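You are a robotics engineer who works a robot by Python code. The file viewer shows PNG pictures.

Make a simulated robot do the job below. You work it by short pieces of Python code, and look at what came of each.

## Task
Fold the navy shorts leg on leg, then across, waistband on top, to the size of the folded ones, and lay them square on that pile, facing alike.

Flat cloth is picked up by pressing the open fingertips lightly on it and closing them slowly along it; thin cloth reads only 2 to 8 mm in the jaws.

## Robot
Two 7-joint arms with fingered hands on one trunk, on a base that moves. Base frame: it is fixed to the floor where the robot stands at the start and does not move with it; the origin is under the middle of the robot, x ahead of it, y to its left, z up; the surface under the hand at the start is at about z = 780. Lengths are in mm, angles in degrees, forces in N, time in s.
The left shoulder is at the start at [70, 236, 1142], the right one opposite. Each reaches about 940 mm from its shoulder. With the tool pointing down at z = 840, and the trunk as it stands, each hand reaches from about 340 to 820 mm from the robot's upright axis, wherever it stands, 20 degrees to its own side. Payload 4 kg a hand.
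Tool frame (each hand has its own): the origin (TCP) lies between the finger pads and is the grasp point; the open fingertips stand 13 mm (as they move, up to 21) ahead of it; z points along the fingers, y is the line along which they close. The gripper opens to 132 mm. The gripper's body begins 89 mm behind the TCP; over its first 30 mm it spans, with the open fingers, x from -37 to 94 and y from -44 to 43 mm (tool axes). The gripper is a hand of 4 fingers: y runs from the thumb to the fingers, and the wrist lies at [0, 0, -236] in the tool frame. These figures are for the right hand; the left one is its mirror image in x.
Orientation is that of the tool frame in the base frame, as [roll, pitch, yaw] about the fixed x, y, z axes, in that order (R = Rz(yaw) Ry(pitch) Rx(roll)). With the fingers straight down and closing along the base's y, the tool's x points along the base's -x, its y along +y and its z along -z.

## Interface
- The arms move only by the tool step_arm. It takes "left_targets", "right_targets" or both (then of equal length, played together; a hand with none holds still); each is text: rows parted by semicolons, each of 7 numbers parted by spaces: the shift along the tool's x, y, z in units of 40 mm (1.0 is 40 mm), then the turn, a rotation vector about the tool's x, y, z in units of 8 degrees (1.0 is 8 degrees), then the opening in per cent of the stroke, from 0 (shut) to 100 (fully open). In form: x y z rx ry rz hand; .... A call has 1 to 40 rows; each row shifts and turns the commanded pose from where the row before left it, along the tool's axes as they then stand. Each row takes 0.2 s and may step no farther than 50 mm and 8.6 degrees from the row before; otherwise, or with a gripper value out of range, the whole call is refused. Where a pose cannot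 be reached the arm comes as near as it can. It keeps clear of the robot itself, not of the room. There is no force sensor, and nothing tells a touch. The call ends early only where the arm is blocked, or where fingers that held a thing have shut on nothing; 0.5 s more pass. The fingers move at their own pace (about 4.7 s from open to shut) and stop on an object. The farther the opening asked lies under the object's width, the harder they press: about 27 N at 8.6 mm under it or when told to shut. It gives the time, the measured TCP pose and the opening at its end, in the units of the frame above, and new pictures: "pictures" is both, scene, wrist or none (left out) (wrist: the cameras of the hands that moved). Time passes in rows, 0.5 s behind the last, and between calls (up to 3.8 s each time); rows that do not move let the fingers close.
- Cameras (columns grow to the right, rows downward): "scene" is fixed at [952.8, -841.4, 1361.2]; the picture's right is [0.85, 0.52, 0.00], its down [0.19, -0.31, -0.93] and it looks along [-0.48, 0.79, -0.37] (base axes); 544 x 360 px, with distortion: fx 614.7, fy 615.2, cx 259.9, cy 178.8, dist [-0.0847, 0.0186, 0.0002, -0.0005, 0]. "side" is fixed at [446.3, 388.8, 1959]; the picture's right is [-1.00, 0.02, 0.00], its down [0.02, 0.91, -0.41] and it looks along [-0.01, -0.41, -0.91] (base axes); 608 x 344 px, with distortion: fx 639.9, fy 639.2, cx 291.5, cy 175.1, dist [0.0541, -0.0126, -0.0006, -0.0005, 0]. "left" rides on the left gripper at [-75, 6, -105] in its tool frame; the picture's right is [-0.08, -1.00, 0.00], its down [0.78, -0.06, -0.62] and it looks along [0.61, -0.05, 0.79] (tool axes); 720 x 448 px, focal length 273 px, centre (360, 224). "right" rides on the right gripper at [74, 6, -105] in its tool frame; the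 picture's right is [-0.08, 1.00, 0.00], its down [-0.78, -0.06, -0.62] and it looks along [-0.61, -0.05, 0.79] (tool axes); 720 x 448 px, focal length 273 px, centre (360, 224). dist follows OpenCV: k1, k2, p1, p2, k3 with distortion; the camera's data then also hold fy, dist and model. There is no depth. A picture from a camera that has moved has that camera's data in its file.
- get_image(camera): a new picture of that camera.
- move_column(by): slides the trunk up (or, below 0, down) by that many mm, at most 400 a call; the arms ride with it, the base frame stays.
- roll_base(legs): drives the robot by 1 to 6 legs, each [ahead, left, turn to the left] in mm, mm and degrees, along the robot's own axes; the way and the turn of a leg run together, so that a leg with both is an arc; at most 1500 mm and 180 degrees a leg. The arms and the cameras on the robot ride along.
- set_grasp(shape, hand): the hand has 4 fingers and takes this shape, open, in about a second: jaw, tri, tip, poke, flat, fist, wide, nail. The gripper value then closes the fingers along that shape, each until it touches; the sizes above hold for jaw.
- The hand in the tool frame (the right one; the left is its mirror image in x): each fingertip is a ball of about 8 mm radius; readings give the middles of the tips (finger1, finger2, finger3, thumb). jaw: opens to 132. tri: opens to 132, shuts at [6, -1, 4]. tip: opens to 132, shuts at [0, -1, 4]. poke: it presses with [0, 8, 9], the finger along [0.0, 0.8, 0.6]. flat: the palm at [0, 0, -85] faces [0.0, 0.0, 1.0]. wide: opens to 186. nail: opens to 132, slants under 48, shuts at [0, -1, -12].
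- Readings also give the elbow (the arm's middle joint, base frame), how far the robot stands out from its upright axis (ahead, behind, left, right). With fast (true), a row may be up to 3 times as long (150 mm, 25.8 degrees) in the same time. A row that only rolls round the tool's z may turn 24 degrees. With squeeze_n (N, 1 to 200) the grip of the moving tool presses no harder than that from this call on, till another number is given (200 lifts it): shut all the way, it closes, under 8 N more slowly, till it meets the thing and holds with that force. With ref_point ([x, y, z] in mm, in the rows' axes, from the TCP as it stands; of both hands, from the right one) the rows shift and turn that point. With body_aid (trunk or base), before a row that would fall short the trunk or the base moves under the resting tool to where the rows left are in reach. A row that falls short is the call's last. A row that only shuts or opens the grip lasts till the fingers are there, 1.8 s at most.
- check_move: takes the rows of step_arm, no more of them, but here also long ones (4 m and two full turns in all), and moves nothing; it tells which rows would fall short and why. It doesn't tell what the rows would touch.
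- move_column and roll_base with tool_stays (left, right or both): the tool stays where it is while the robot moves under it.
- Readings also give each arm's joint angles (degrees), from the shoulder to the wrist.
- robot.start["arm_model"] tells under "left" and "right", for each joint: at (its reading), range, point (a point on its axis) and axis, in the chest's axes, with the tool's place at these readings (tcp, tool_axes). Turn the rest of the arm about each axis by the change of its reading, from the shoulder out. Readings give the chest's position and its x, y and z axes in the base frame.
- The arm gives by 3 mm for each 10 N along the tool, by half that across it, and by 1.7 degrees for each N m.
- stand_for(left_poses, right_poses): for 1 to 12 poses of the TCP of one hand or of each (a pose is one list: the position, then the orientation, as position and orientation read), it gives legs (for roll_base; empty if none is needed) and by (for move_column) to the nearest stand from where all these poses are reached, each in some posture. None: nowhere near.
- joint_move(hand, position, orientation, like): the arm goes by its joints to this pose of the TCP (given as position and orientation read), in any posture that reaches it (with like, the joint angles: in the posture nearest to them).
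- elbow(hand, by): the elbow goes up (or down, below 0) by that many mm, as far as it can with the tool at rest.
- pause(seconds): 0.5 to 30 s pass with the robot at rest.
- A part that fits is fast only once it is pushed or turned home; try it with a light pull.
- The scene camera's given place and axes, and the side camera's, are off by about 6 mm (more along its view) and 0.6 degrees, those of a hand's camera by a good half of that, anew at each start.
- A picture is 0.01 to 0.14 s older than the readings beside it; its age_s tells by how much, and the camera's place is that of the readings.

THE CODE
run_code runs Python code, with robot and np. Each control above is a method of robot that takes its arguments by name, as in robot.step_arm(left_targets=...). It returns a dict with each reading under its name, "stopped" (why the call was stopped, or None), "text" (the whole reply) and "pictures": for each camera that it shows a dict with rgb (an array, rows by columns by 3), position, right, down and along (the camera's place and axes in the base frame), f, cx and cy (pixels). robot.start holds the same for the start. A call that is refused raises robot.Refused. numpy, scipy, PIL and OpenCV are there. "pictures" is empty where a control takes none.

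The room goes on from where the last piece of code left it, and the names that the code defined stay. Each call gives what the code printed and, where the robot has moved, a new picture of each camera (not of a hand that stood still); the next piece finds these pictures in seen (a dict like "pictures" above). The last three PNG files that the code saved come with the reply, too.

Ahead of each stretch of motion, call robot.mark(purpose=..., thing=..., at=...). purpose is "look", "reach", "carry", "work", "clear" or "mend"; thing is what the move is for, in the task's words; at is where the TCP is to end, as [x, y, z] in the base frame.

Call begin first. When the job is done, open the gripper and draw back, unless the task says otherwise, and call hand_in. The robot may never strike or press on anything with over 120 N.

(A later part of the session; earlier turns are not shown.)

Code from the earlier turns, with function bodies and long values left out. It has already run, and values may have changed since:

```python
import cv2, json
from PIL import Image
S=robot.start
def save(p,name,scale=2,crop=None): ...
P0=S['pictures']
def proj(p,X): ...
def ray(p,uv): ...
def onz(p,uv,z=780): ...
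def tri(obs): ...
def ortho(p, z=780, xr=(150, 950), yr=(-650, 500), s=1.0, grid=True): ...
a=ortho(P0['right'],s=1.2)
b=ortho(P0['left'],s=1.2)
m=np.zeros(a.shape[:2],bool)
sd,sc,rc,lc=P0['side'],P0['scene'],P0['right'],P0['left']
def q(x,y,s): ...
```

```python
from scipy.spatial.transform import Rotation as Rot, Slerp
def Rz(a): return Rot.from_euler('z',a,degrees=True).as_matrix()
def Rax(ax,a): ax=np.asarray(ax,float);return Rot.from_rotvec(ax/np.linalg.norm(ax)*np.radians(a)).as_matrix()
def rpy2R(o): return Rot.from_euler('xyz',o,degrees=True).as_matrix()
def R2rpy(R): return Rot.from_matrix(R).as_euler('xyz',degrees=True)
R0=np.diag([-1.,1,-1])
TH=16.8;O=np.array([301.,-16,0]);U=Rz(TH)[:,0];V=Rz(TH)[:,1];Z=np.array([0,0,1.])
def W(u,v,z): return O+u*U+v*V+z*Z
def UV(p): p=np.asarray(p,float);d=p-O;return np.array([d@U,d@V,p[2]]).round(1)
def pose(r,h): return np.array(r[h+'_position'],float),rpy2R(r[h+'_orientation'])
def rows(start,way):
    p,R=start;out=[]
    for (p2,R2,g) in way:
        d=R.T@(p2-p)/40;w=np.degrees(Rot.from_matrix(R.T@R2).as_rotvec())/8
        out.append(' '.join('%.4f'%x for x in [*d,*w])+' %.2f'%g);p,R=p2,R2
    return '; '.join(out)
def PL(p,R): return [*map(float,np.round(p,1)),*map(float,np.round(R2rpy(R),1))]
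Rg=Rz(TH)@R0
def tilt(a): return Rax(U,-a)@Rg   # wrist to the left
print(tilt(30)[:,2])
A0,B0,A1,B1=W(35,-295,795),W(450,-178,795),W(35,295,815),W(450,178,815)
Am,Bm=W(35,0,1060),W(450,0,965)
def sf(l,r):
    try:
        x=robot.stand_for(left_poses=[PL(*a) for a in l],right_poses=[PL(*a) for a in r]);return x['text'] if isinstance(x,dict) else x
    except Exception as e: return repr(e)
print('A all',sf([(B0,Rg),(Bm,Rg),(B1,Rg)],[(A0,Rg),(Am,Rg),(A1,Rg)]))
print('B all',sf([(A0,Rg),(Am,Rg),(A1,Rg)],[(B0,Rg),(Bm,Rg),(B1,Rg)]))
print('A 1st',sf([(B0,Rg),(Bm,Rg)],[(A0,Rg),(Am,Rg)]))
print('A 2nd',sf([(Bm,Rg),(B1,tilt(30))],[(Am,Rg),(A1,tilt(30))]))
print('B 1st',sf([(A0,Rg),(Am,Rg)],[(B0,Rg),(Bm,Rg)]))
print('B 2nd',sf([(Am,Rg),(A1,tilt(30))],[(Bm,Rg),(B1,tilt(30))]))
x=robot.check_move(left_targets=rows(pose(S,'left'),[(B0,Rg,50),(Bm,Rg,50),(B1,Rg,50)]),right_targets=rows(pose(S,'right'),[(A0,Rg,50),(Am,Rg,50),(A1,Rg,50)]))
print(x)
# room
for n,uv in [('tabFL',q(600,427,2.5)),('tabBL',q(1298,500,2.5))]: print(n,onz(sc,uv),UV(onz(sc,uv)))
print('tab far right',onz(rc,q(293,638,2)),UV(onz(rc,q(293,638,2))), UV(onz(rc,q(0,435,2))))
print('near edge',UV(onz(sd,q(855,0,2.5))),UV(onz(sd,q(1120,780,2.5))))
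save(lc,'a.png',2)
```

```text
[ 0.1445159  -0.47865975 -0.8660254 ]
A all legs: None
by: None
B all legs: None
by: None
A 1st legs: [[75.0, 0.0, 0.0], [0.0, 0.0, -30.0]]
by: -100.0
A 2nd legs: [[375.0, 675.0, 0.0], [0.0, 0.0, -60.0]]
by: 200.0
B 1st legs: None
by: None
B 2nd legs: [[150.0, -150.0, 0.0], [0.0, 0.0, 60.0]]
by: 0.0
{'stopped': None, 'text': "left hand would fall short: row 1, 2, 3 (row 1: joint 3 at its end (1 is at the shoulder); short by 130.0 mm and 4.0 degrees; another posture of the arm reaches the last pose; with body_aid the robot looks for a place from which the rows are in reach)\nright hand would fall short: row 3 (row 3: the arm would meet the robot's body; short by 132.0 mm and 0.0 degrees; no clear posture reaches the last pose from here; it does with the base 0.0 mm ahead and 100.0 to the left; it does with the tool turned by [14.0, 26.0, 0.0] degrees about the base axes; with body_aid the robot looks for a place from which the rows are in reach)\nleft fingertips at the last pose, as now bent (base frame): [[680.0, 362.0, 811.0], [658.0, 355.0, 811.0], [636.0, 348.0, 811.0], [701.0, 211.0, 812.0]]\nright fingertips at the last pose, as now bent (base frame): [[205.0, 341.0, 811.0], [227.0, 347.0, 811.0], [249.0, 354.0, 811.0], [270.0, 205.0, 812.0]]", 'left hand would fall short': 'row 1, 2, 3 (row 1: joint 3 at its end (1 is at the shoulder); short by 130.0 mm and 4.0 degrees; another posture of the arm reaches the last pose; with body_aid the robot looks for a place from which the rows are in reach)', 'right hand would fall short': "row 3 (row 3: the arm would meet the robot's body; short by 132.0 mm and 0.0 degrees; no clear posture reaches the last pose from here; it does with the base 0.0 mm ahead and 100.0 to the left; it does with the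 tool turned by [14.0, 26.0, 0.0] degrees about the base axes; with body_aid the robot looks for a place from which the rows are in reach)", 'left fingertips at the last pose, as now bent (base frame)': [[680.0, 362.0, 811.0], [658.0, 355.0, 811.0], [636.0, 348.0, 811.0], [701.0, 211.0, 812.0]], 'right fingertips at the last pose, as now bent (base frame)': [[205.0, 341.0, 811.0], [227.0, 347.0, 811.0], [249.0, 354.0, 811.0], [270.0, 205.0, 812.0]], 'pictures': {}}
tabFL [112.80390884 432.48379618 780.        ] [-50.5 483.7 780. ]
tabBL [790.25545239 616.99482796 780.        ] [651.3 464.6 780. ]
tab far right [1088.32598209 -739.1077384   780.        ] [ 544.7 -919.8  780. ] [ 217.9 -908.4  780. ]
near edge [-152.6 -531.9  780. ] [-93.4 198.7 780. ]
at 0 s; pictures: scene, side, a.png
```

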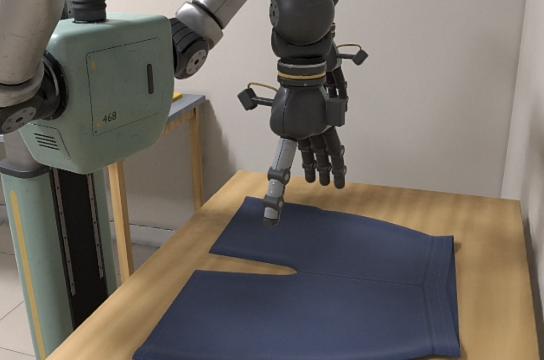

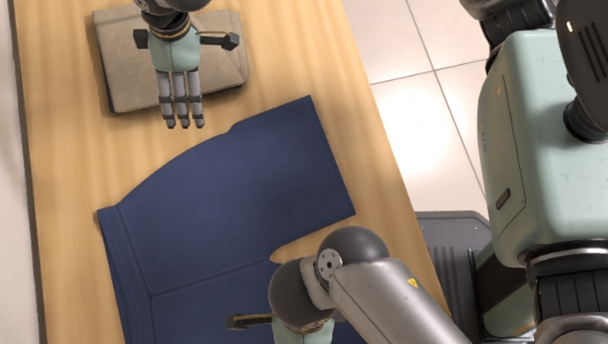

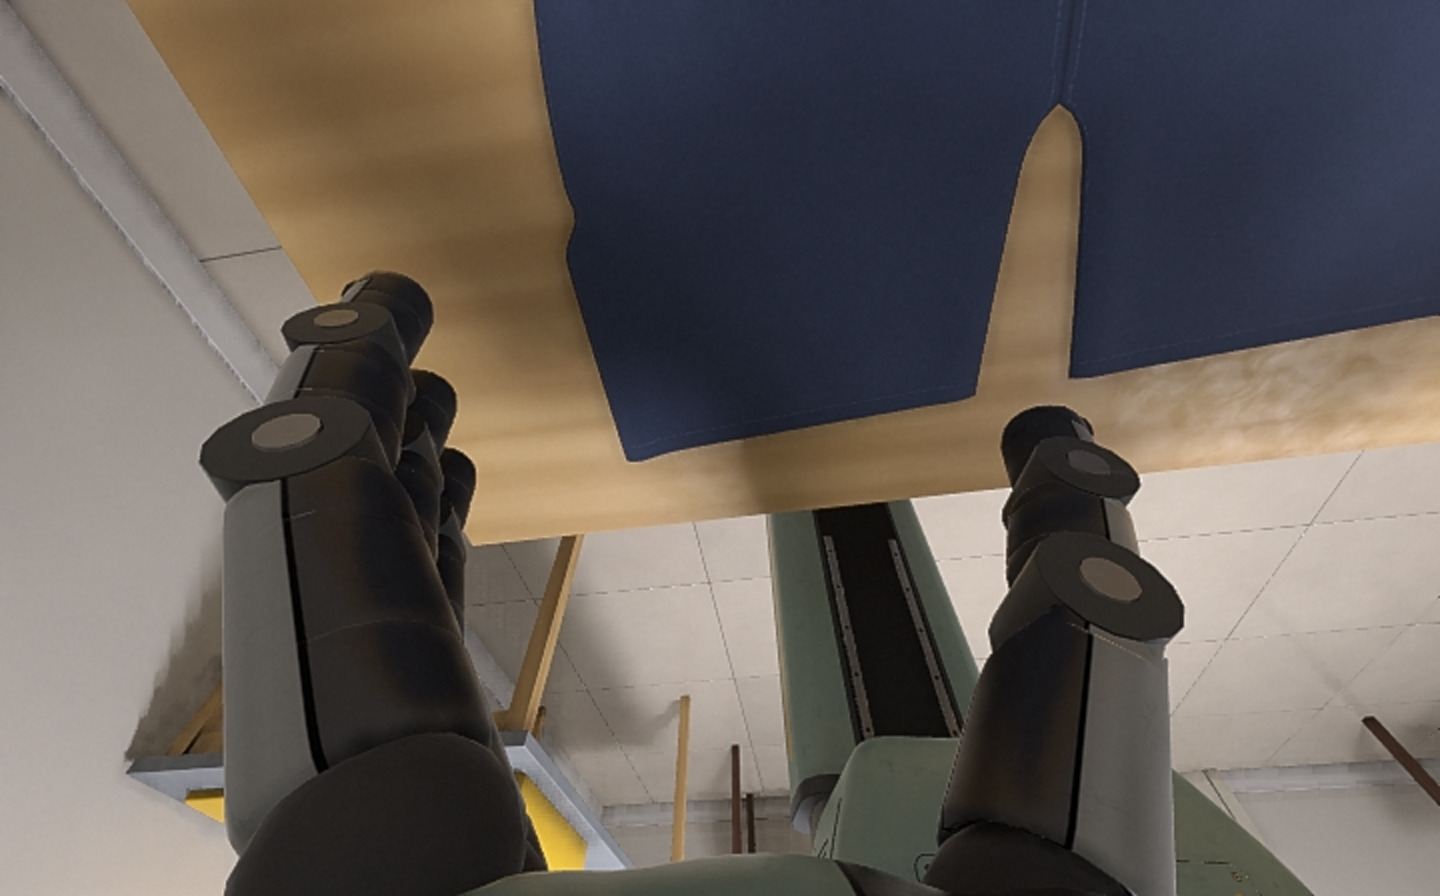

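```python
import time
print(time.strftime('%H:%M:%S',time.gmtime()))
def onplane(p,uv,n,c):
    o,d=ray(p,uv);n=np.asarray(n,float);return (o+d*(c-o@n)/(d@n)).round(0)
for yy in(-100,-150): print('chest bottom',onplane(sc,q(215,434,2.5),[0,1,0],yy),'col front',onplane(sc,q(125,500,2.5),[0,1,0],-60),onplane(sc,q(255,500,2.5),[0,1,0],60))
print('chest front', onplane(sd,q(1195,300,2.5),[0,0,1],1150))
def base_of(r): return np.array(r['robot x, y, heading'],float)
def toCur(p,R,st,cur,dz=0):
    # pose as seen from stand st, put in front of the present stand cur
    Rr=Rz(cur[2]-st[2]);return Rr@(p-np.array([st[0],st[1],dz]))+np.array([cur[0],cur[1],0]),Rr@R
def stand(u,v,h): p=W(u,v,0);return np.array([p[0],p[1],h+TH])
def chk(r,L,Rr):
    kw={}
    if L: kw['left_targets']=rows(pose(r,'left'),L)
    if Rr: kw['right_targets']=rows(pose(r,'right'),Rr)
    x=robot.check_move(**kw)
    return ' | '.join(k+': '+str(v)[:260] for k,v in x.items() if 'short' in k) or 'OK'
cur=base_of(S)
def test(ur,vr,h,dz=0,ride=260,tl=20,yl=0):
    s1=stand(ur,vr,h);s2=stand(ur,vr+ride,h);Y=Rz(yl)
    Ls=[(W(35,-295,880),Rg,s1),(W(35,-295,795),Rg,s1),(W(35,-240,950),Rg,s1),(W(35,-ride/2,1045),Rg,s1),(W(35,230,930),tilt(tl/2),s2),(W(35,295,815),tilt(tl),s2)]
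    Rs=[(W(450,-178,880),Rg,s1),(W(450,-178,795),Rg,s1),(W(450,-160,860),Rg,s1),(W(450,-ride/2,905),Rg,s1),(W(450,160,860),tilt(tl/2),s2),(W(450,178,815),tilt(tl),s2)]
    L=[(*toCur(p,R@Y,s,cur,dz),50) for p,R,s in Ls];Rr=[(*toCur(p,R,s,cur,dz),50) for p,R,s in Rs]
    return chk(S,L,Rr)
for a in [(-280,-365,40),(-280,-365,30),(-280,-400,40),(-280,-330,30),(-280,-330,40),(-300,-350,35)]:
    print(a,test(*a))
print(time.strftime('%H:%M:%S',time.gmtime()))
```

```text
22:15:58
chest bottom [ 118. -100.  949.] col front [-48. -60. 842.] [-19.  60. 804.]
chest bottom [ 174. -150.  977.] col front [-48. -60. 842.] [-19.  60. 804.]
chest front [ 169.  -50. 1150.]
(-280, -365, 40) right hand would fall short: row 5, 6 (row 5: joint 3 at its end (1 is at the shoulder); short by 46.0 mm and 9.0 degrees; no clear posture reaches the last pose from here; it does with the base 100.0 mm ahead and 0.0 to the left; it does with the tool turned by [23.0, -19.0, 0.0] degrees
(-280, -365, 30) right hand would fall short: row 3, 4, 5, 6 (row 3: joint 3 at its end (1 is at the shoulder); short by 50.0 mm and 0.0 degrees; no clear posture reaches the last pose from here; it does with the base 200.0 mm ahead and 0.0 to the left; it does with the tool turned by [8.0, -28.0, 7.0] de
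(-280, -400, 40) right hand would fall short: row 4, 5, 6 (row 4: joint 3 at its end (1 is at the shoulder); short by 28.0 mm and 0.0 degrees; no clear posture reaches the last pose from here; it does with the base 100.0 mm ahead and 0.0 to the left; it does with the tool turned by [3.0, -29.0, 7.0] degre
(-280, -330, 30) right hand would fall short: row 4, 5, 6 (row 4: joint 3 at its end (1 is at the shoulder); short by 27.0 mm and 0.0 degrees; no clear posture reaches the last pose from here; it does with the base 100.0 mm ahead and 0.0 to the left; it does with the tool turned by [8.0, -28.0, 7.0] degre
(-280, -330, 40) left hand would fall short: row 1 (row 1: the arm would meet the robot's body; short by 10.0 mm and 1.0 degrees; another posture of the arm reaches the last pose; with body_aid the robot looks for a place from which the rows are in reach) | right hand would fall short: row 5, 6 (row 5: joint 3 at its end (1 is at the shoulder); short by 26.0 mm and 5.0 degrees; another posture of the arm reaches the last pose; with body_aid the robot looks for a place from which the rows are in reach)
(-300, -350, 35) right hand would fall short: row 4, 5, 6 (row 4: joint 3 at its end (1 is at the shoulder); short by 50.0 mm and 0.0 degrees; no clear posture reaches the last pose from here; it does with the base 100.0 mm ahead and 0.0 to the left; it does with the tool turned by [6.0, -29.0, 7.0] degre
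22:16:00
at 0 s; pictures: scene, side
```

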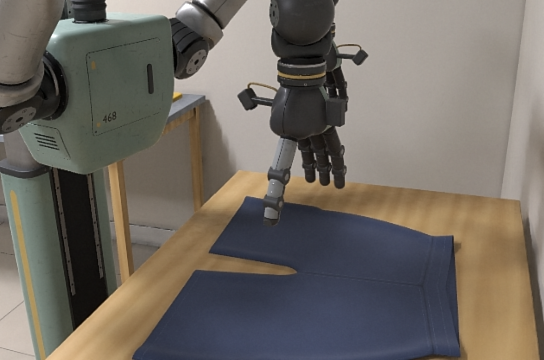

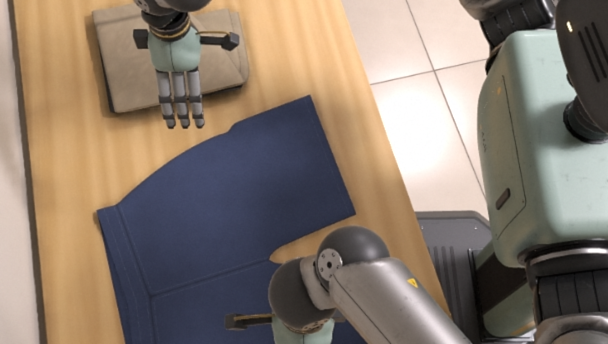

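```python
def chk2(r,L,Rr):
    kw={}
    if L: kw['left_targets']=rows(pose(r,'left'),L)
    if Rr: kw['right_targets']=rows(pose(r,'right'),Rr)
    x=robot.check_move(**kw)
    s=' '.join(k[0].upper()+':'+str(v).split(' (')[0].replace('row ','').replace(' ','')+('b' if 'body' in str(v).split(';')[0] else '') for k,v in x.items() if 'short' in k)
    return s or 'OK'
def t1(ur,vr,h,dz=0,ride=260):
    s=stand(ur,vr,h)
    Ls=[(W(40,-295,900),Rg),(W(40,-295,795),Rg),(W(40,-240,950),Rg),(W(40,-ride/2,1045),Rg)]
    Rs=[(W(445,-178,900),Rg),(W(445,-178,795),Rg),(W(445,-160,860),Rg),(W(445,-ride/2,905),Rg)]
    return chk2(S,[(*toCur(p,R,s,cur,dz),50) for p,R in Ls],[(*toCur(p,R,s,cur,dz),50) for p,R in Rs])
def t2(ur,vr,h,dz=0,ride=260,tl=25):
    s=stand(ur,vr,h)
    Ls=[(W(40,ride/2,1045),Rg),(W(40,230,930),tilt(tl/2)),(W(40,295,815),tilt(tl))]
    Rs=[(W(445,ride/2,905),Rg),(W(445,160,860),tilt(tl/2)),(W(445,178,815),tilt(tl))]
    return chk2(S,[(*toCur(p,R,s,cur,dz),50) for p,R in Ls],[(*toCur(p,R,s,cur,dz),50) for p,R in Rs])
t0=time.time()
for ur in(-270,-230):
  for h in(30,40,50):
    print(ur,h,'S1',[(vr,t1(ur,vr,h)) for vr in(-430,-390,-350,-310)])
    print(ur,h,'S2',[(vr,t2(ur,vr,h)) for vr in(-130,-80,-30,20,70)])
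print(time.time()-t0)
```

```text
-270 30 S1 [(-430, 'R:1,2,3,4'), (-390, 'R:1,3,4'), (-350, 'R:4'), (-310, 'OK')]
-270 30 S2 [(-130, 'R:1,2,3'), (-80, 'R:1,2,3'), (-30, 'R:2,3'), (20, 'R:2,3'), (70, 'R:3')]
-270 40 S1 [(-430, 'R:4'), (-390, 'OK'), (-350, 'OK'), (-310, 'L:1,2b')]
-270 40 S2 [(-130, 'R:2,3'), (-80, 'R:2,3'), (-30, 'R:3'), (20, 'R:3'), (70, 'R:3')]
-270 50 S1 [(-430, 'OK'), (-390, 'L:1b'), (-350, 'L:1,2,3b'), (-310, 'L:1,2,3b')]
-270 50 S2 [(-130, 'R:2,3'), (-80, 'R:3'), (-30, 'R:3'), (20, 'OK'), (70, 'OK')]
-230 30 S1 [(-430, 'R:3,4'), (-390, 'R:4'), (-350, 'OK'), (-310, 'OK')]
-230 30 S2 [(-130, 'R:1,2,3'), (-80, 'R:2,3'), (-30, 'R:2,3'), (20, 'R:3'), (70, 'R:3')]
-230 40 S1 [(-430, 'OK'), (-390, 'OK'), (-350, 'OK'), (-310, 'L:1b')]
-230 40 S2 [(-130, 'R:2,3'), (-80, 'R:3'), (-30, 'R:3'), (20, 'R:3'), (70, 'OK')]
-230 50 S1 [(-430, 'OK'), (-390, 'OK'), (-350, 'L:1,2b'), (-310, 'L:1,2,3b')]
-230 50 S2 [(-130, 'R:3'), (-80, 'R:3'), (-30, 'OK'), (20, 'OK'), (70, 'OK')]
9.92834186553955
at 0 s; pictures: scene, side
```

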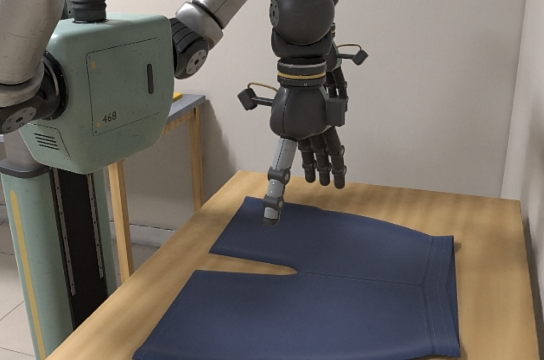

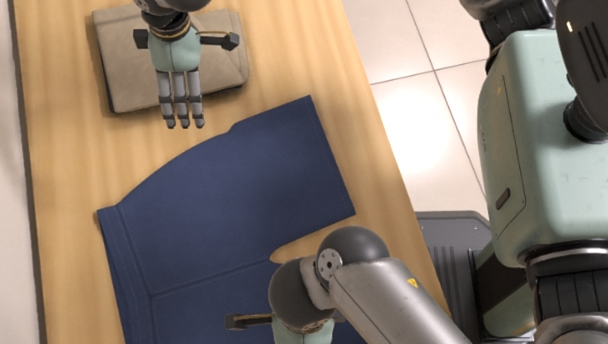

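```python
def vline(obs):
    A=[];b=[]
    for p,uv in obs:
        o,d=ray(p,uv);n=np.array([-d[1],d[0]]);n/=np.linalg.norm(n);A.append(n);b.append(n@o[:2])
    return np.linalg.lstsq(np.array(A),np.array(b),rcond=None)[0].round(0)
print('strip right edge',vline([(sc,q(147,600,2.5)),(lc,q(905,600,2))]))
print('strip left edge',vline([(sc,q(248,560,2.5)),(lc,q(828,600,2))]))
print('col left outline',vline([(sc,q(285,560,2.5)),(lc,q(775,600,2))]))
for uv in [q(945,600,2),q(775,600,2)]:
    print([onplane(lc,uv,[1,0,0],xx) for xx in(-40,-80,-200)])
for uv in [q(25,600,2.5),q(100,600,2.5)]:
    print([onplane(sc,uv,[1,0,0],xx) for xx in(-40,-80,-200)])
print('edge',[onz(lc,q(*a,2)).round(0) for a in[(472,545),(770,514),(1005,487),(1435,443)]],[onz(sd,q(*a,2.5)).round(0) for a in[(855,0),(1000,420),(1120,780)]])
save(sc,'a.png',5,(0,120,200,360));save(sd,'b.png',5,(390,160,608,344))
```

```text
strip right edge [-53. -48.]
strip left edge [-35.  58.]
col left outline [-51. 120.]
[array([-40., -93., 722.]), array([ -80., -117.,  691.]), array([-200., -189.,  598.])]
[array([-40., 123., 734.]), array([-80., 114., 703.]), array([-200.,   90.,  612.])]
[array([ -40., -177.,  800.]), array([ -80., -150.,  777.]), array([-200.,  -70.,  709.])]
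[array([ -40., -106.,  769.]), array([-80., -76., 745.]), array([-200.,   12.,  674.])]
edge [array([ 86., 443., 780.]), array([149., 157., 780.]), array([198., -49., 780.]), array([ 273., -393.,  780.])] [array([ 309., -569.,  780.]), array([ 215., -145.,  780.]), array([154., 147., 780.])]
at 0 s; pictures: a.png, b.png
```

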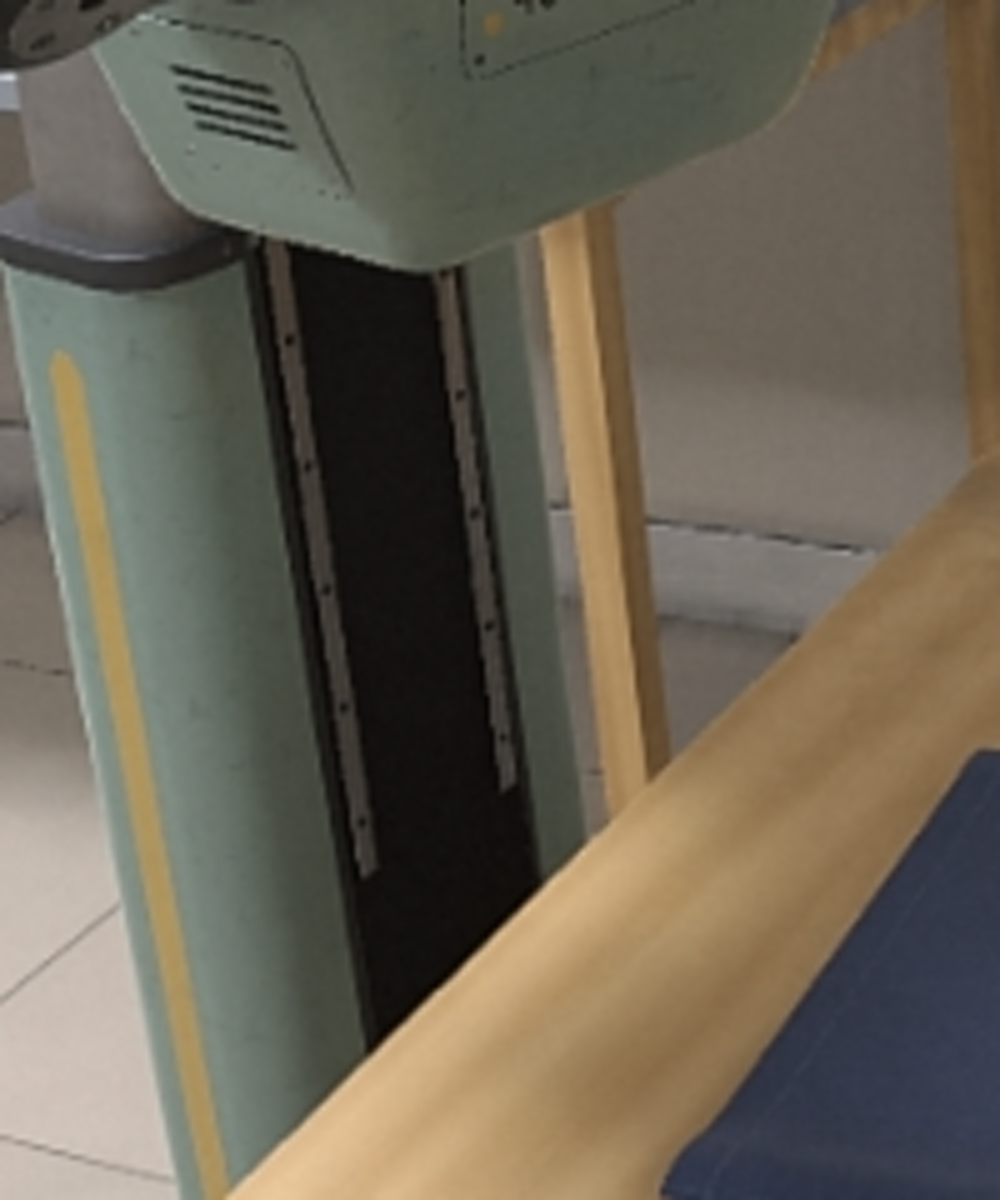

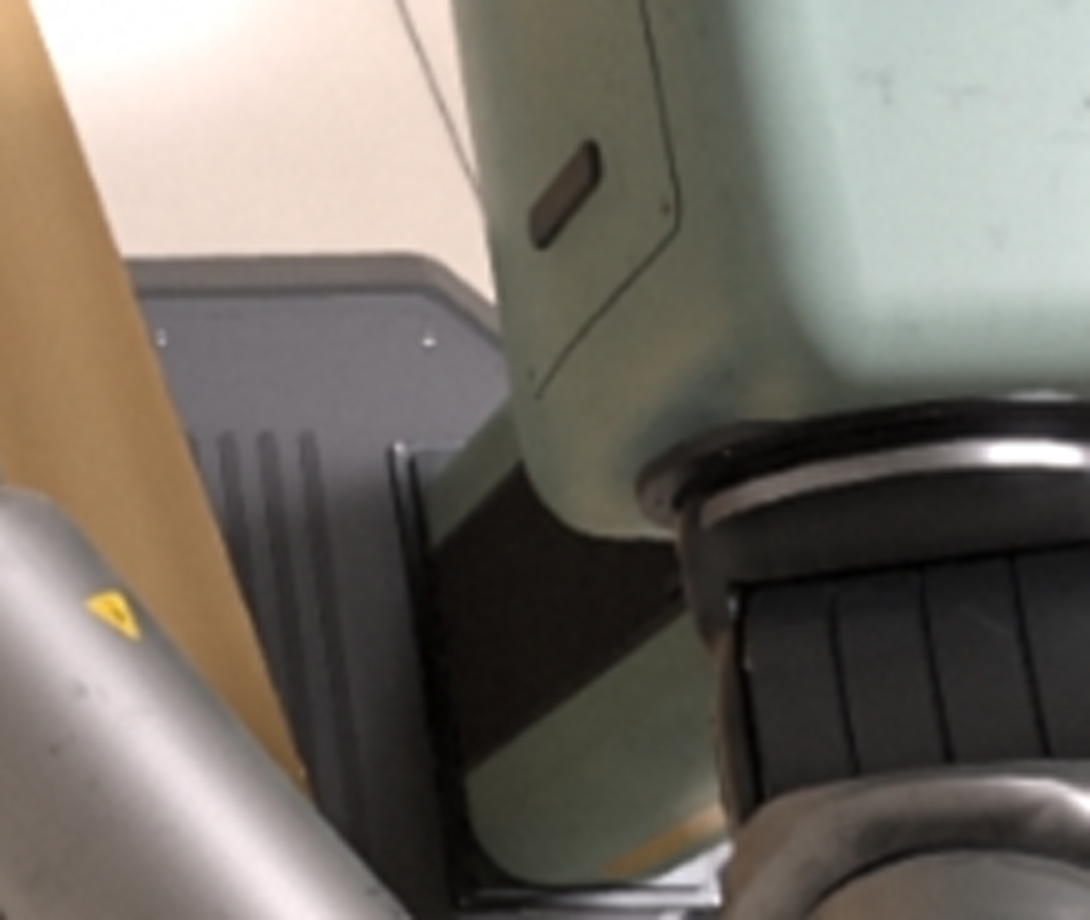

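```python
def leg_to(cur,st):
    d=Rz(-cur[2])[:2,:2]@(np.array(st[:2])-cur[:2]);dh=st[2]-cur[2];t=np.radians(dh)
    if abs(t)>1e-3:
        Vm=np.array([[np.sin(t),-(1-np.cos(t))],[1-np.cos(t),np.sin(t)]])/t;d=np.linalg.solve(Vm,d)
    return [round(float(d[0]),1),round(float(d[1]),1),round(float(dh),1)]
def show(r):
    print('t',r['time'],'stopped',r['stopped'],'base',r['robot x, y, heading'],UV([*r['robot x, y, heading'][:2],0])[:2],'chest z',r['chest position'][2])
    for h in('left','right'):
        print(h,r[h+'_position'],UV(r[h+'_position']),r[h+'_orientation'],'open',r[h+'_opening'],'\n   tips',r[h+'_fingertips'],'\n   q',r[h+'_joint angles'])
S1=stand(-250,-362,41)
print(t1(-250,-362,41,ride=200))
lg=leg_to(cur,S1);print(S1,lg)
robot.mark(purpose='reach',thing='navy shorts, right side seam',at=[*map(float,W(445,-165,800).round())])
r=robot.roll_base(legs=[lg]);show(r)
```

```text
OK
[ 166.29963611 -434.80760734   57.8       ] [-69.1, -479.0, 57.8]
t 3.4 stopped None base [163.6, -434.4, 57.7] [-252.5 -360.8] chest z 1141.5
left [202.6, 53.7, 1041.1] [ -74.1   95.2 1041.1] [-179.8, 0.3, -122.3] open 131.9 
   tips [[-22.7, 74.5, 4.7], [-0.3, 73.5, 5.1], [23.8, 73.0, 5.3], [0.2, -75.3, 3.8]] 
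   q [152.1, 40.3, -128.6, 121.7, -72.4, 40.4, -108.0]
right [639.5, -15.0, 1053.2] [ 324.3  -96.9 1053.2] [-179.8, 0.1, -121.9] open 131.9 
   tips [[23.7, 73.9, 5.0], [-0.7, 73.5, 4.7], [-23.2, 74.2, 4.7], [0.6, -75.1, 4.5]] 
   q [135.1, 14.8, -133.3, 75.8, -74.7, 48.4, 50.2]
at 3 s; pictures: scene, right, left, side
```

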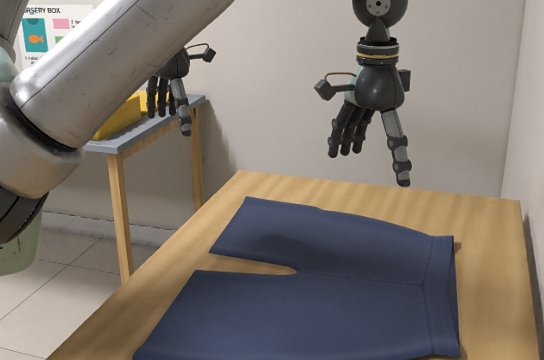

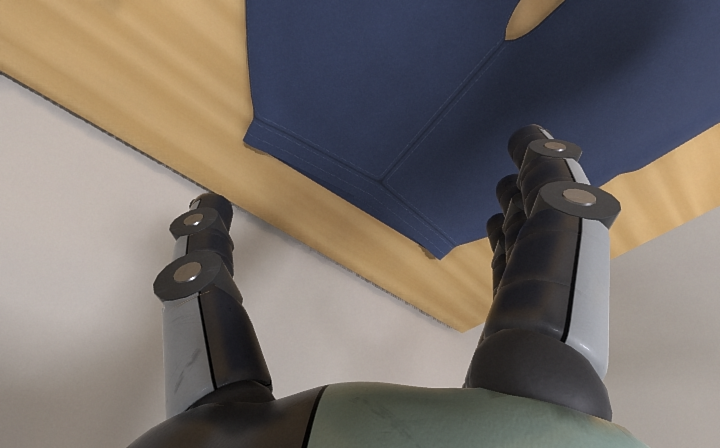

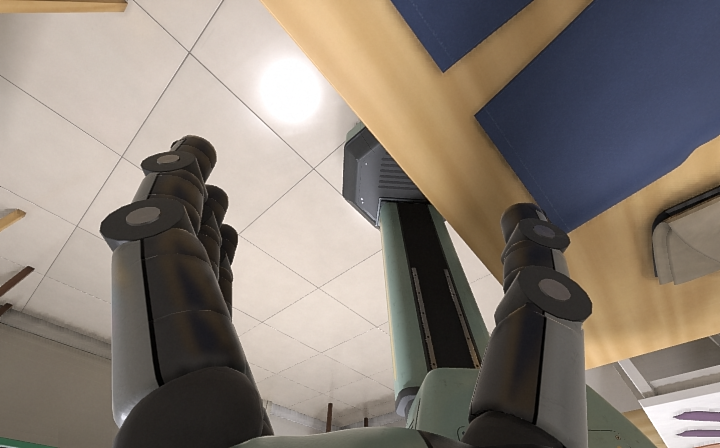

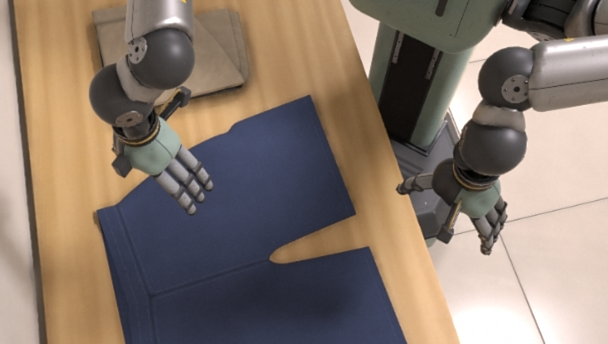

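```python
P1=dict(seen)
save(P1['right'],'a.png',4,(220,0,560,280));save(P1['left'],'b.png',4,(400,30,720,310))
a=ortho(P1['right'],z=785,s=1.2);b=ortho(P1['left'],z=785,s=1.2)
m=np.zeros(a.shape[:2],bool);m[:int(1.2*520),:int(1.2*680)]=1
Image.fromarray(np.where(m[...,None],a,b)).save('o3.png')
```

```text
at 3 s; pictures: a.png, b.png, o3.png
```

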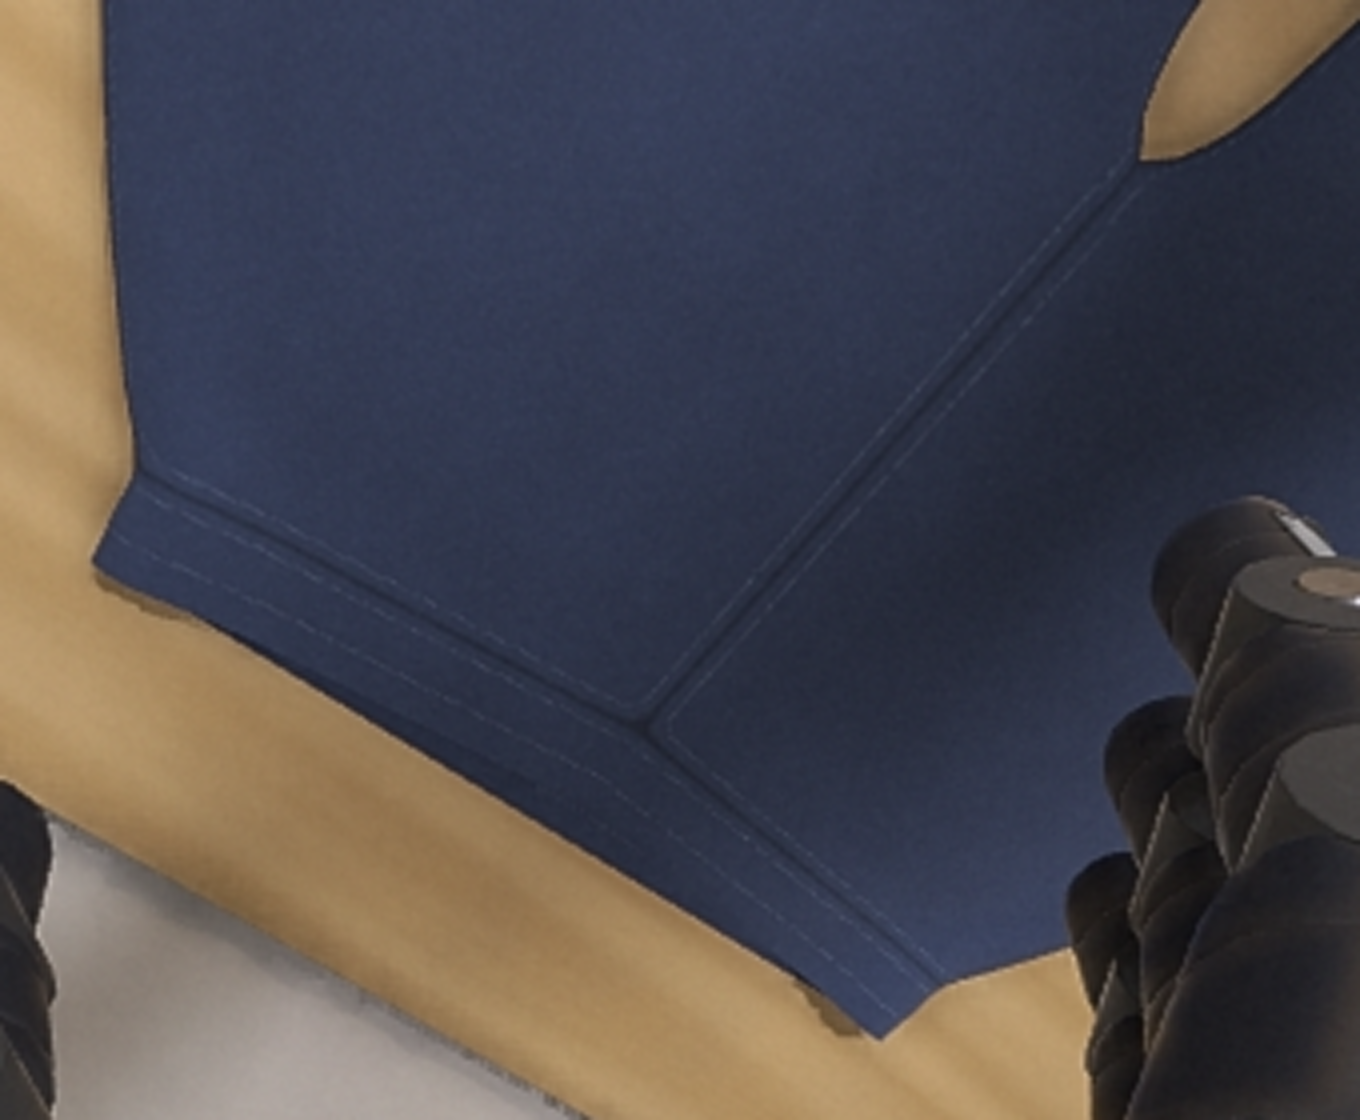

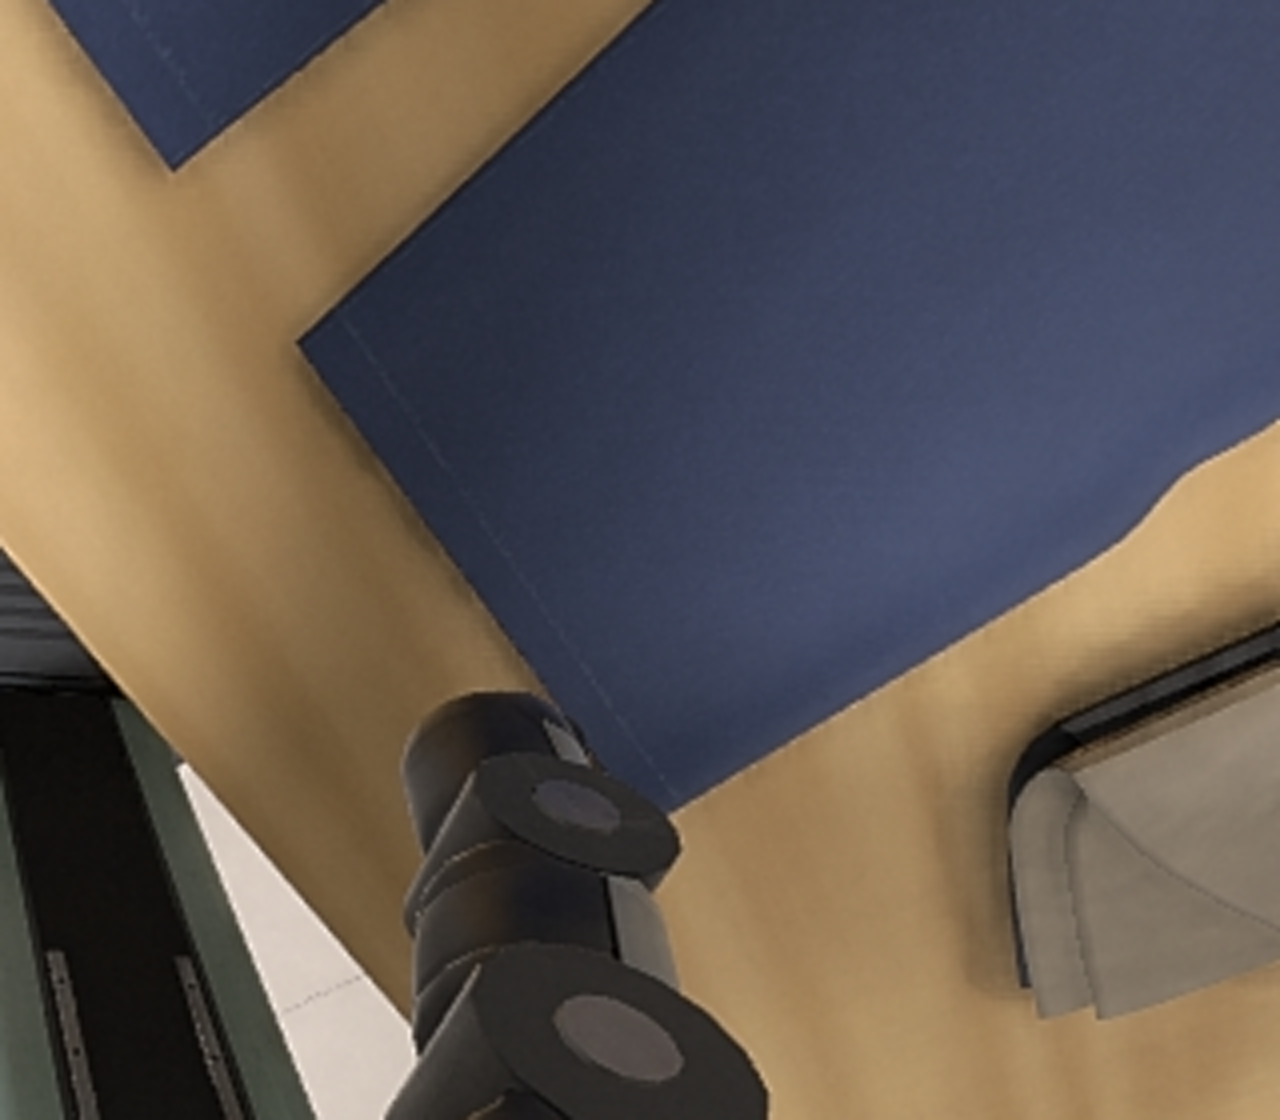

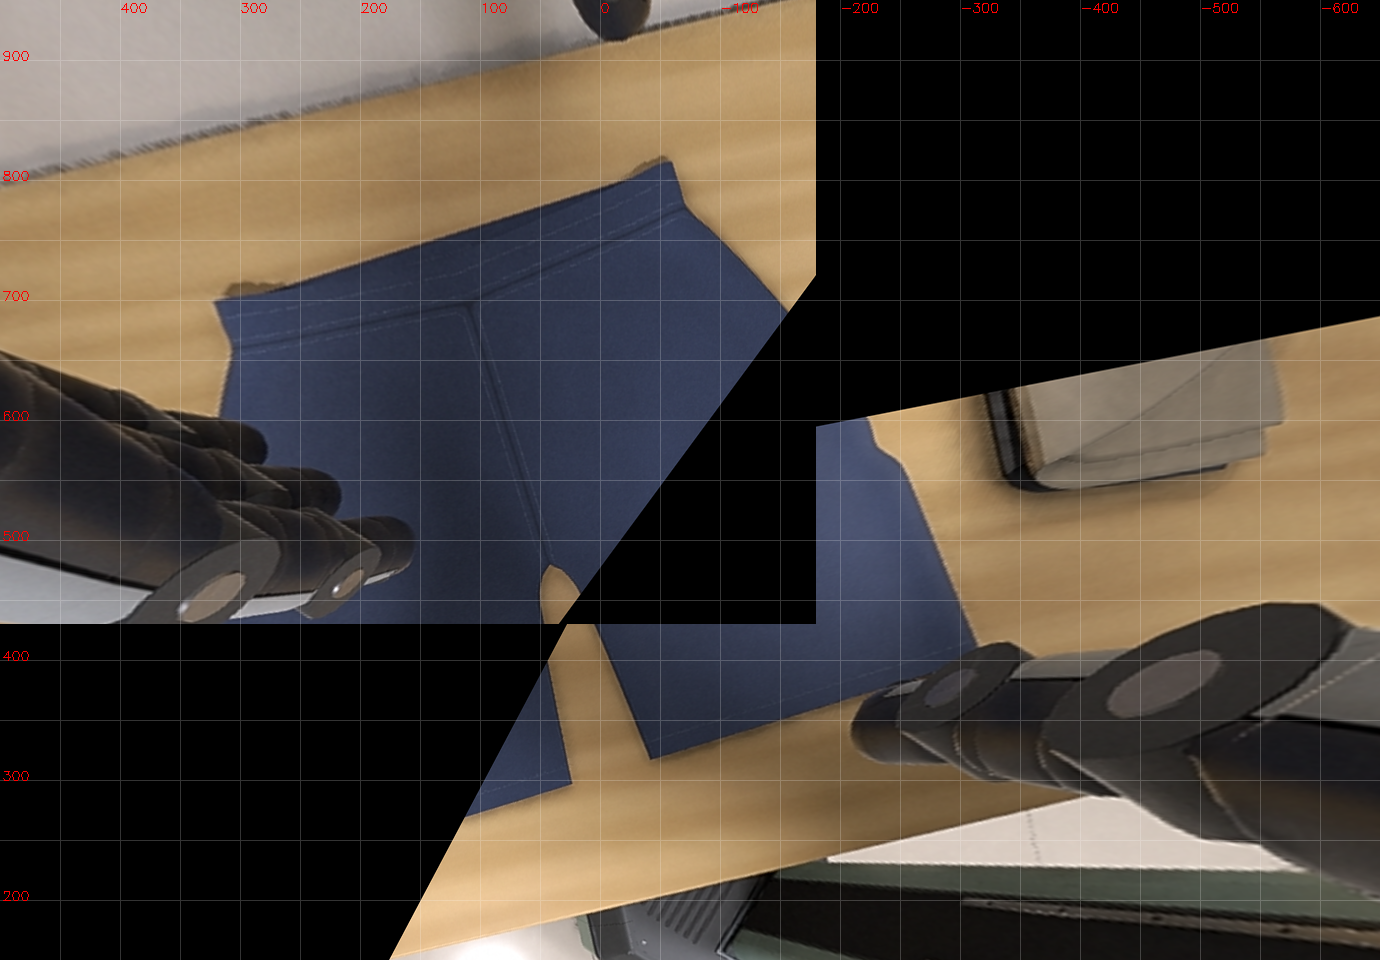

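```python
from scipy.optimize import least_squares
rc1,lc1=P1['right'],P1['left']
def qq(x,y,s,ox,oy): a=q(x,y,s);return (a[0]+ox,a[1]+oy)
F={'waistR':[('side',sd,q(243,526,2.5)),('right',rc,q(886,429,2)),('scene',sc,q(1150,890,2.5)),('right',rc1,qq(93,565,4,220,0))],
'waistR2':[('side',sd,q(295,512,2.5)),('right',rc,q(875,390,2)),('right',rc1,qq(135,467,4,220,0))],
'waistL':[('scene',sc,qq(765,128,5,300,210)),('right',rc1,qq(880,1038,4,220,0))],
'waistL2':[('scene',sc,qq(662,130,5,300,210)),('right',rc1,qq(947,985,4,220,0))],
'seam':[('side',sd,q(379,741,2.5)),('right',rc,q(1152,280,2)),('scene',sc,qq(615,378,5,300,210)),('right',rc1,qq(648,727,4,220,0))],
'crotch':[('side',sd,q(673,648,2.5)),('left',lc,q(1059,103,2)),('scene',sc,q(743,681,2.5)),('right',rc1,qq(1139,160,4,220,0))],
'hemRin':[('side',sd,q(889,536,2.5)),('left',lc,q(1070,379,2)),('scene',sc,q(489,675,2.5)),('left',lc1,qq(297,343,4,400,30))],
'hemLin':[('left',lc,q(976,394,2)),('scene',sc,q(522,631,2.5)),('left',lc1,qq(174,171,4,400,30)),('side',sd,(368.5,246.5))],
'hemLout':[('left',lc,q(628,462,2)),('scene',sc,q(614,490,2.5))],
'hemRout':[('side',sd,q(775,237,2.5)),('scene',sc,q(331,893,2.5))],
'phem1':[('side',sd,qq(945,52,6,70,0)),('right',rc,qq(100,303,4,40,0)),('left',lc1,qq(1099,1020,4,400,30))],
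'phem2':[('side',sd,qq(1008,73,6,70,0)),('right',rc,qq(80,215,4,40,0)),('left',lc1,qq(1040,1018,4,400,30))],
'pnear':[('side',sd,qq(1040,487,6,70,0)),('right',rc,qq(678,80,4,40,0)),('left',lc1,qq(1070,772,4,400,30))],
'pfar':[('side',sd,qq(272,672,6,70,0)),('right',rc,qq(1108,872,4,40,0))],
'tabBL':[('scene',sc,q(1298,500,2.5)),('right',rc1,(465,331))],
}
CN=['side','scene','left','right'];CAL={c:np.zeros(6) for c in CN}
def cal(c,p,par=None):
    par=CAL[c] if par is None else par
    M=np.array([p['right'],p['down'],p['along']]).T
    M2=M@Rot.from_rotvec(np.radians(par[3:])).as_matrix()
    o=dict(p);o['position']=np.asarray(p['position'])+M@par[:3];o['right'],o['down'],o['along']=M2.T;return o
def BA(F,extra=None):
    names=list(F);X0=np.array([tri([(p,uv) for c,p,uv in F[n]])[0] for n in names])
    def res(x):
        C={c:x[6*i:6*i+6] for i,c in enumerate(CN)};X=x[24:].reshape(-1,3);o=[]
        for c in CN:
            k=1 if c in('side','scene') else .6
            o+=list(C[c][:3]/(5*k))+list(C[c][3:]/(.5*k))
        for n,xx in zip(names,X):
            for c,p,uv in F[n]: o+=list((proj(cal(c,p,C[c]),xx)-uv)/0.8)
            if n.startswith('tab'): o.append((xx[2]-780)/3)
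        if extra: o+=extra(C)
        return np.array(o)
    s=least_squares(res,np.r_[np.zeros(24),X0.ravel()],loss='soft_l1')
    for i,c in enumerate(CN): CAL[c]=s.x[6*i:6*i+6];print(c,CAL[c].round(2))
    X=dict(zip(names,s.x[24:].reshape(-1,3)))
    for n in names: print(n,X[n].round(1),UV(X[n]),[round(float(np.linalg.norm(proj(cal(c,p),X[n])-uv)),1) for c,p,uv in F[n]])
    return X
X=BA(F)
```

```text
side [ 0.37 -1.42  0.88 -0.23 -0.1  -0.1 ]
scene [ 0.69 -8.98  0.38 -0.07 -0.51  0.27]
left [-1.46  0.77  3.49  0.   -0.5  -0.09]
right [-1.1   0.02 -1.03 -0.4  -0.12  0.19]
waistR [813.4 -58.7 793.3] [ 478.2 -188.9  793.3] [0.2, 0.2, 0.8, 0.6]
waistR2 [777.  -71.  789.5] [ 439.8 -190.2  789.5] [0.8, 0.3, 0.8]
waistL [697.9 306.8 802.6] [473.3 194.3 802.6] [0.2, 0.1]
waistL2 [658.9 299.8 795.7] [433.9 198.8 795.7] [0.5, 0.5]
seam [698.5 111.8 789.1] [417.5   7.5 789.1] [0.3, 0.7, 0.7, 1.4]
crotch [481.8  44.3 784.4] [190.6   5.5 784.4] [0.3, 0.1, 0.4, 0.3]
hemRin [311.6 -42.9 783.3] [  2.4 -28.8 783.3] [0.7, 0.9, 0.5, 0.5]
hemLin [292.1  23.3 784. ] [  2.9  40.2 784. ] [0.7, 0.4, 0.3, 0.4]
hemLout [206.6 291.6 787.5] [ -1.5 321.8 787.5] [0.2, 0.3]
hemRout [ 394.6 -309.   790.7] [   5.  -307.5  790.7] [0.7, 0.5]
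phem1 [ 569.5 -530.3  798.9] [ 108.4 -570.   798.9] [0.3, 0.1, 0.1]
phem2 [ 548.1 -523.   794.9] [  90.  -556.8  794.9] [0.4, 0.1, 0.0]
pnear [ 531.1 -334.4  806.1] [ 128.3 -371.4  806.1] [1.4, 0.4, 0.1]
pfar [ 793.2 -266.6  809.2] [ 398.7 -382.2  809.2] [0.0, 0.0]
tabBL [774.7 619.7 779.2] [637.2 471.7 779.2] [0.7, 1.6]
at 3 s; pictures: none, as the robot has not moved
```

```python
O=O+6*V+2*U
def ease(t): return t*t*(3-2*t)
def bez(pts,t):
    pts=[np.asarray(p,float) for p in pts]
    while len(pts)>1: pts=[(1-t)*a+t*b for a,b in zip(pts,pts[1:])]
    return pts[0]
def slerp(Ra,Rb,t): return Ra@Rot.from_rotvec(t*Rot.from_matrix(Ra.T@Rb).as_rotvec()).as_matrix()
def curve(start,ctrl,R1,g0,g1,n,rot=(0,1),gr=(0,1),ez=ease):
    p0,Ra=start;out=[]
    for i in range(1,n+1):
        t=i/n;s=ez(t);f=lambda ab:np.clip((t-ab[0])/(ab[1]-ab[0]),0,1)
        out.append((bez([p0]+list(ctrl),s),slerp(Ra,R1,ease(f(rot))),g0+(g1-g0)*f(gr)))
    return out
CMD={}
def go(L=None,Rr=None,check=True,**kw):
    global r
    a={}
    if L: a['left_targets']=rows(CMD['left'],L)
    if Rr: a['right_targets']=rows(CMD['right'],Rr)
    if check:
        x=robot.check_move(**a)
        if any('short' in k for k in x): print('NOT RUN',x['text']);return False
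    r=robot.step_arm(**a,**kw)
    if L: CMD['left']=L[-1][:2]
    if Rr: CMD['right']=Rr[-1][:2]
    show(r)
    for h in('left','right'):
        p,R=pose(r,h);print(h,'err',(p-CMD[h][0]).round(1),np.degrees(Rot.from_matrix(R@CMD[h][1].T).as_rotvec()).round(1))
    return True
def sync():
    for h in('left','right'): CMD[h]=pose(r,h)
sync()
G=52/132*100
A=W(40,-294,825);B=W(447,-179,825)
L=curve(CMD['left'],[W(60,-150,1020),W(40,-294,930),A],Rg,100,G,18,rot=(0,.85),gr=(0,.8))
Rr=curve(CMD['right'],[W(400,-150,1000),W(447,-179,900),B],Rg,100,G,18,rot=(0,.85),gr=(0,.8))
robot.mark(purpose='reach',thing='navy shorts, right side seam at hem and waistband',at=[*map(float,W(447,-179,802).round())])
go(L,Rr)
```

```text
t 8.2 stopped None base [163.7, -434.5, 57.7] [-254.4 -367. ] chest z 1141.1
left [424.6, -280.3, 825.4] [  39.9 -294.7  825.4] [-179.9, 0.1, -163.0] open 52.1 
   tips [[-23.4, 32.8, 4.8], [-0.1, 32.9, 4.8], [23.2, 32.5, 5.1], [-0.1, -36.2, 2.9]] 
   q [119.2, -19.2, -107.3, 113.4, -54.4, 14.7, -87.5]
right [780.3, -52.9, 826.8] [ 446.2 -179.9  826.8] [180.0, -0.1, -163.1] open 51.7 
   tips [[23.0, 33.8, 5.1], [0.3, 34.2, 5.4], [-23.0, 34.1, 5.0], [0.4, -35.9, 3.2]] 
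   q [108.1, 29.8, -129.5, 67.4, -67.4, 25.7, 78.2]
left err [ 0.2 -0.7  0.4] [-0.1 -0.1  0.2]
right err [-0.5 -1.1  1.8] [-0.   0.1  0.1]
at 8 s; pictures: scene, right, left, side
```

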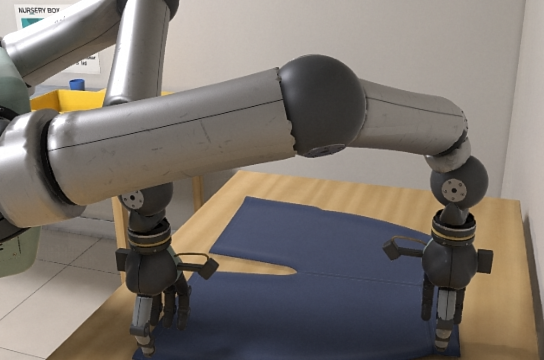

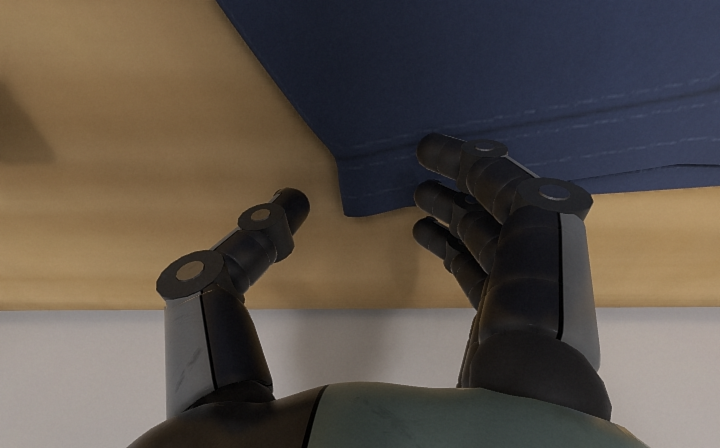

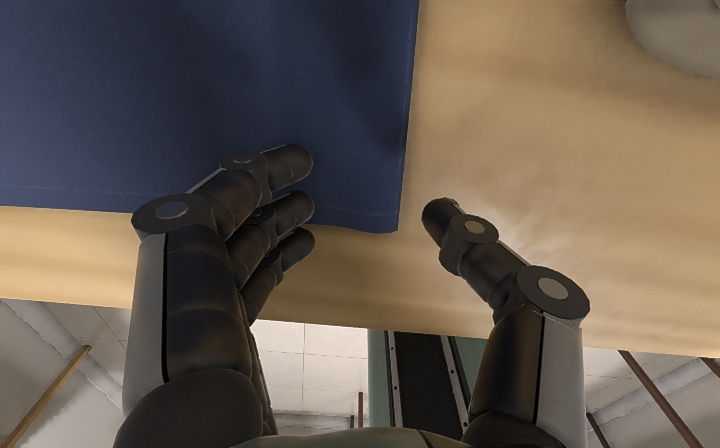

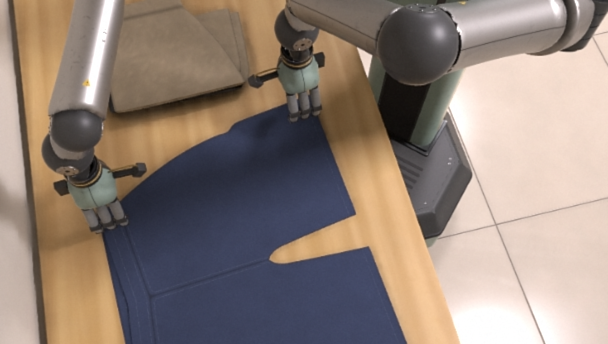

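```python
P2=dict(seen)
def tips(r,h):
    p,R=pose(r,h);return [p+R@np.array(t) for t in r[h+'_fingertips']]
def overlay(c,p,pts,name,scale=3,crop=None):
    im=p['rgb'];crop=crop or (0,0,im.shape[1],im.shape[0])
    im=im[crop[1]:crop[3],crop[0]:crop[2]].astype(float)
    im=(255*(im/255)**0.75).astype(np.uint8)
    im=cv2.resize(np.ascontiguousarray(im),None,fx=scale,fy=scale,interpolation=cv2.INTER_CUBIC)
    for X_,col in pts:
        uv=(proj(cal(c,p),X_)-crop[:2]+.5)*scale-.5
        if np.all(np.isfinite(uv)): cv2.circle(im,tuple(int(round(a)) for a in uv),5,col,2)
    Image.fromarray(im).save(name)
for h,n in(('left','a.png'),('right','b.png')):
    T=tips(r,h);overlay(h,P2[h],[(t,(255,0,0)) for t in T]+[(np.array([t[0],t[1],783]),(0,255,0)) for t in T],n,3,(160,60,560,320))
print(UV(onz(cal('left',P2['left']),(398,232),788)),UV(onz(cal('right',P2['right']),(344,215),793)),UV(onz(cal('right',P2['right']),(336,158),789)))
print(tri([(cal('right',P2['right']),(344,215))]+[(cal(c,p),uv) for c,p,uv in F['waistR']]))
print(tri([(cal('left',P2['left']),(398,232))]+[(cal(c,p),uv) for c,p,uv in F['hemRout']]))
save(P2['side'],'c.png',6,(70,0,270,130))
```

```text
[  -3.2 -320.8  788. ] [ 474.7 -195.3  793. ] [ 437.  -195.7  789. ]
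(array([813.2, -58.8, 792.9]), [1.0, 0.5, 0.4, 0.9, 1.2])
(array([ 395.1, -311.5,  792.4]), [3.7, 2.9, 2.2])
at 8 s; pictures: a.png, b.png, c.png
```

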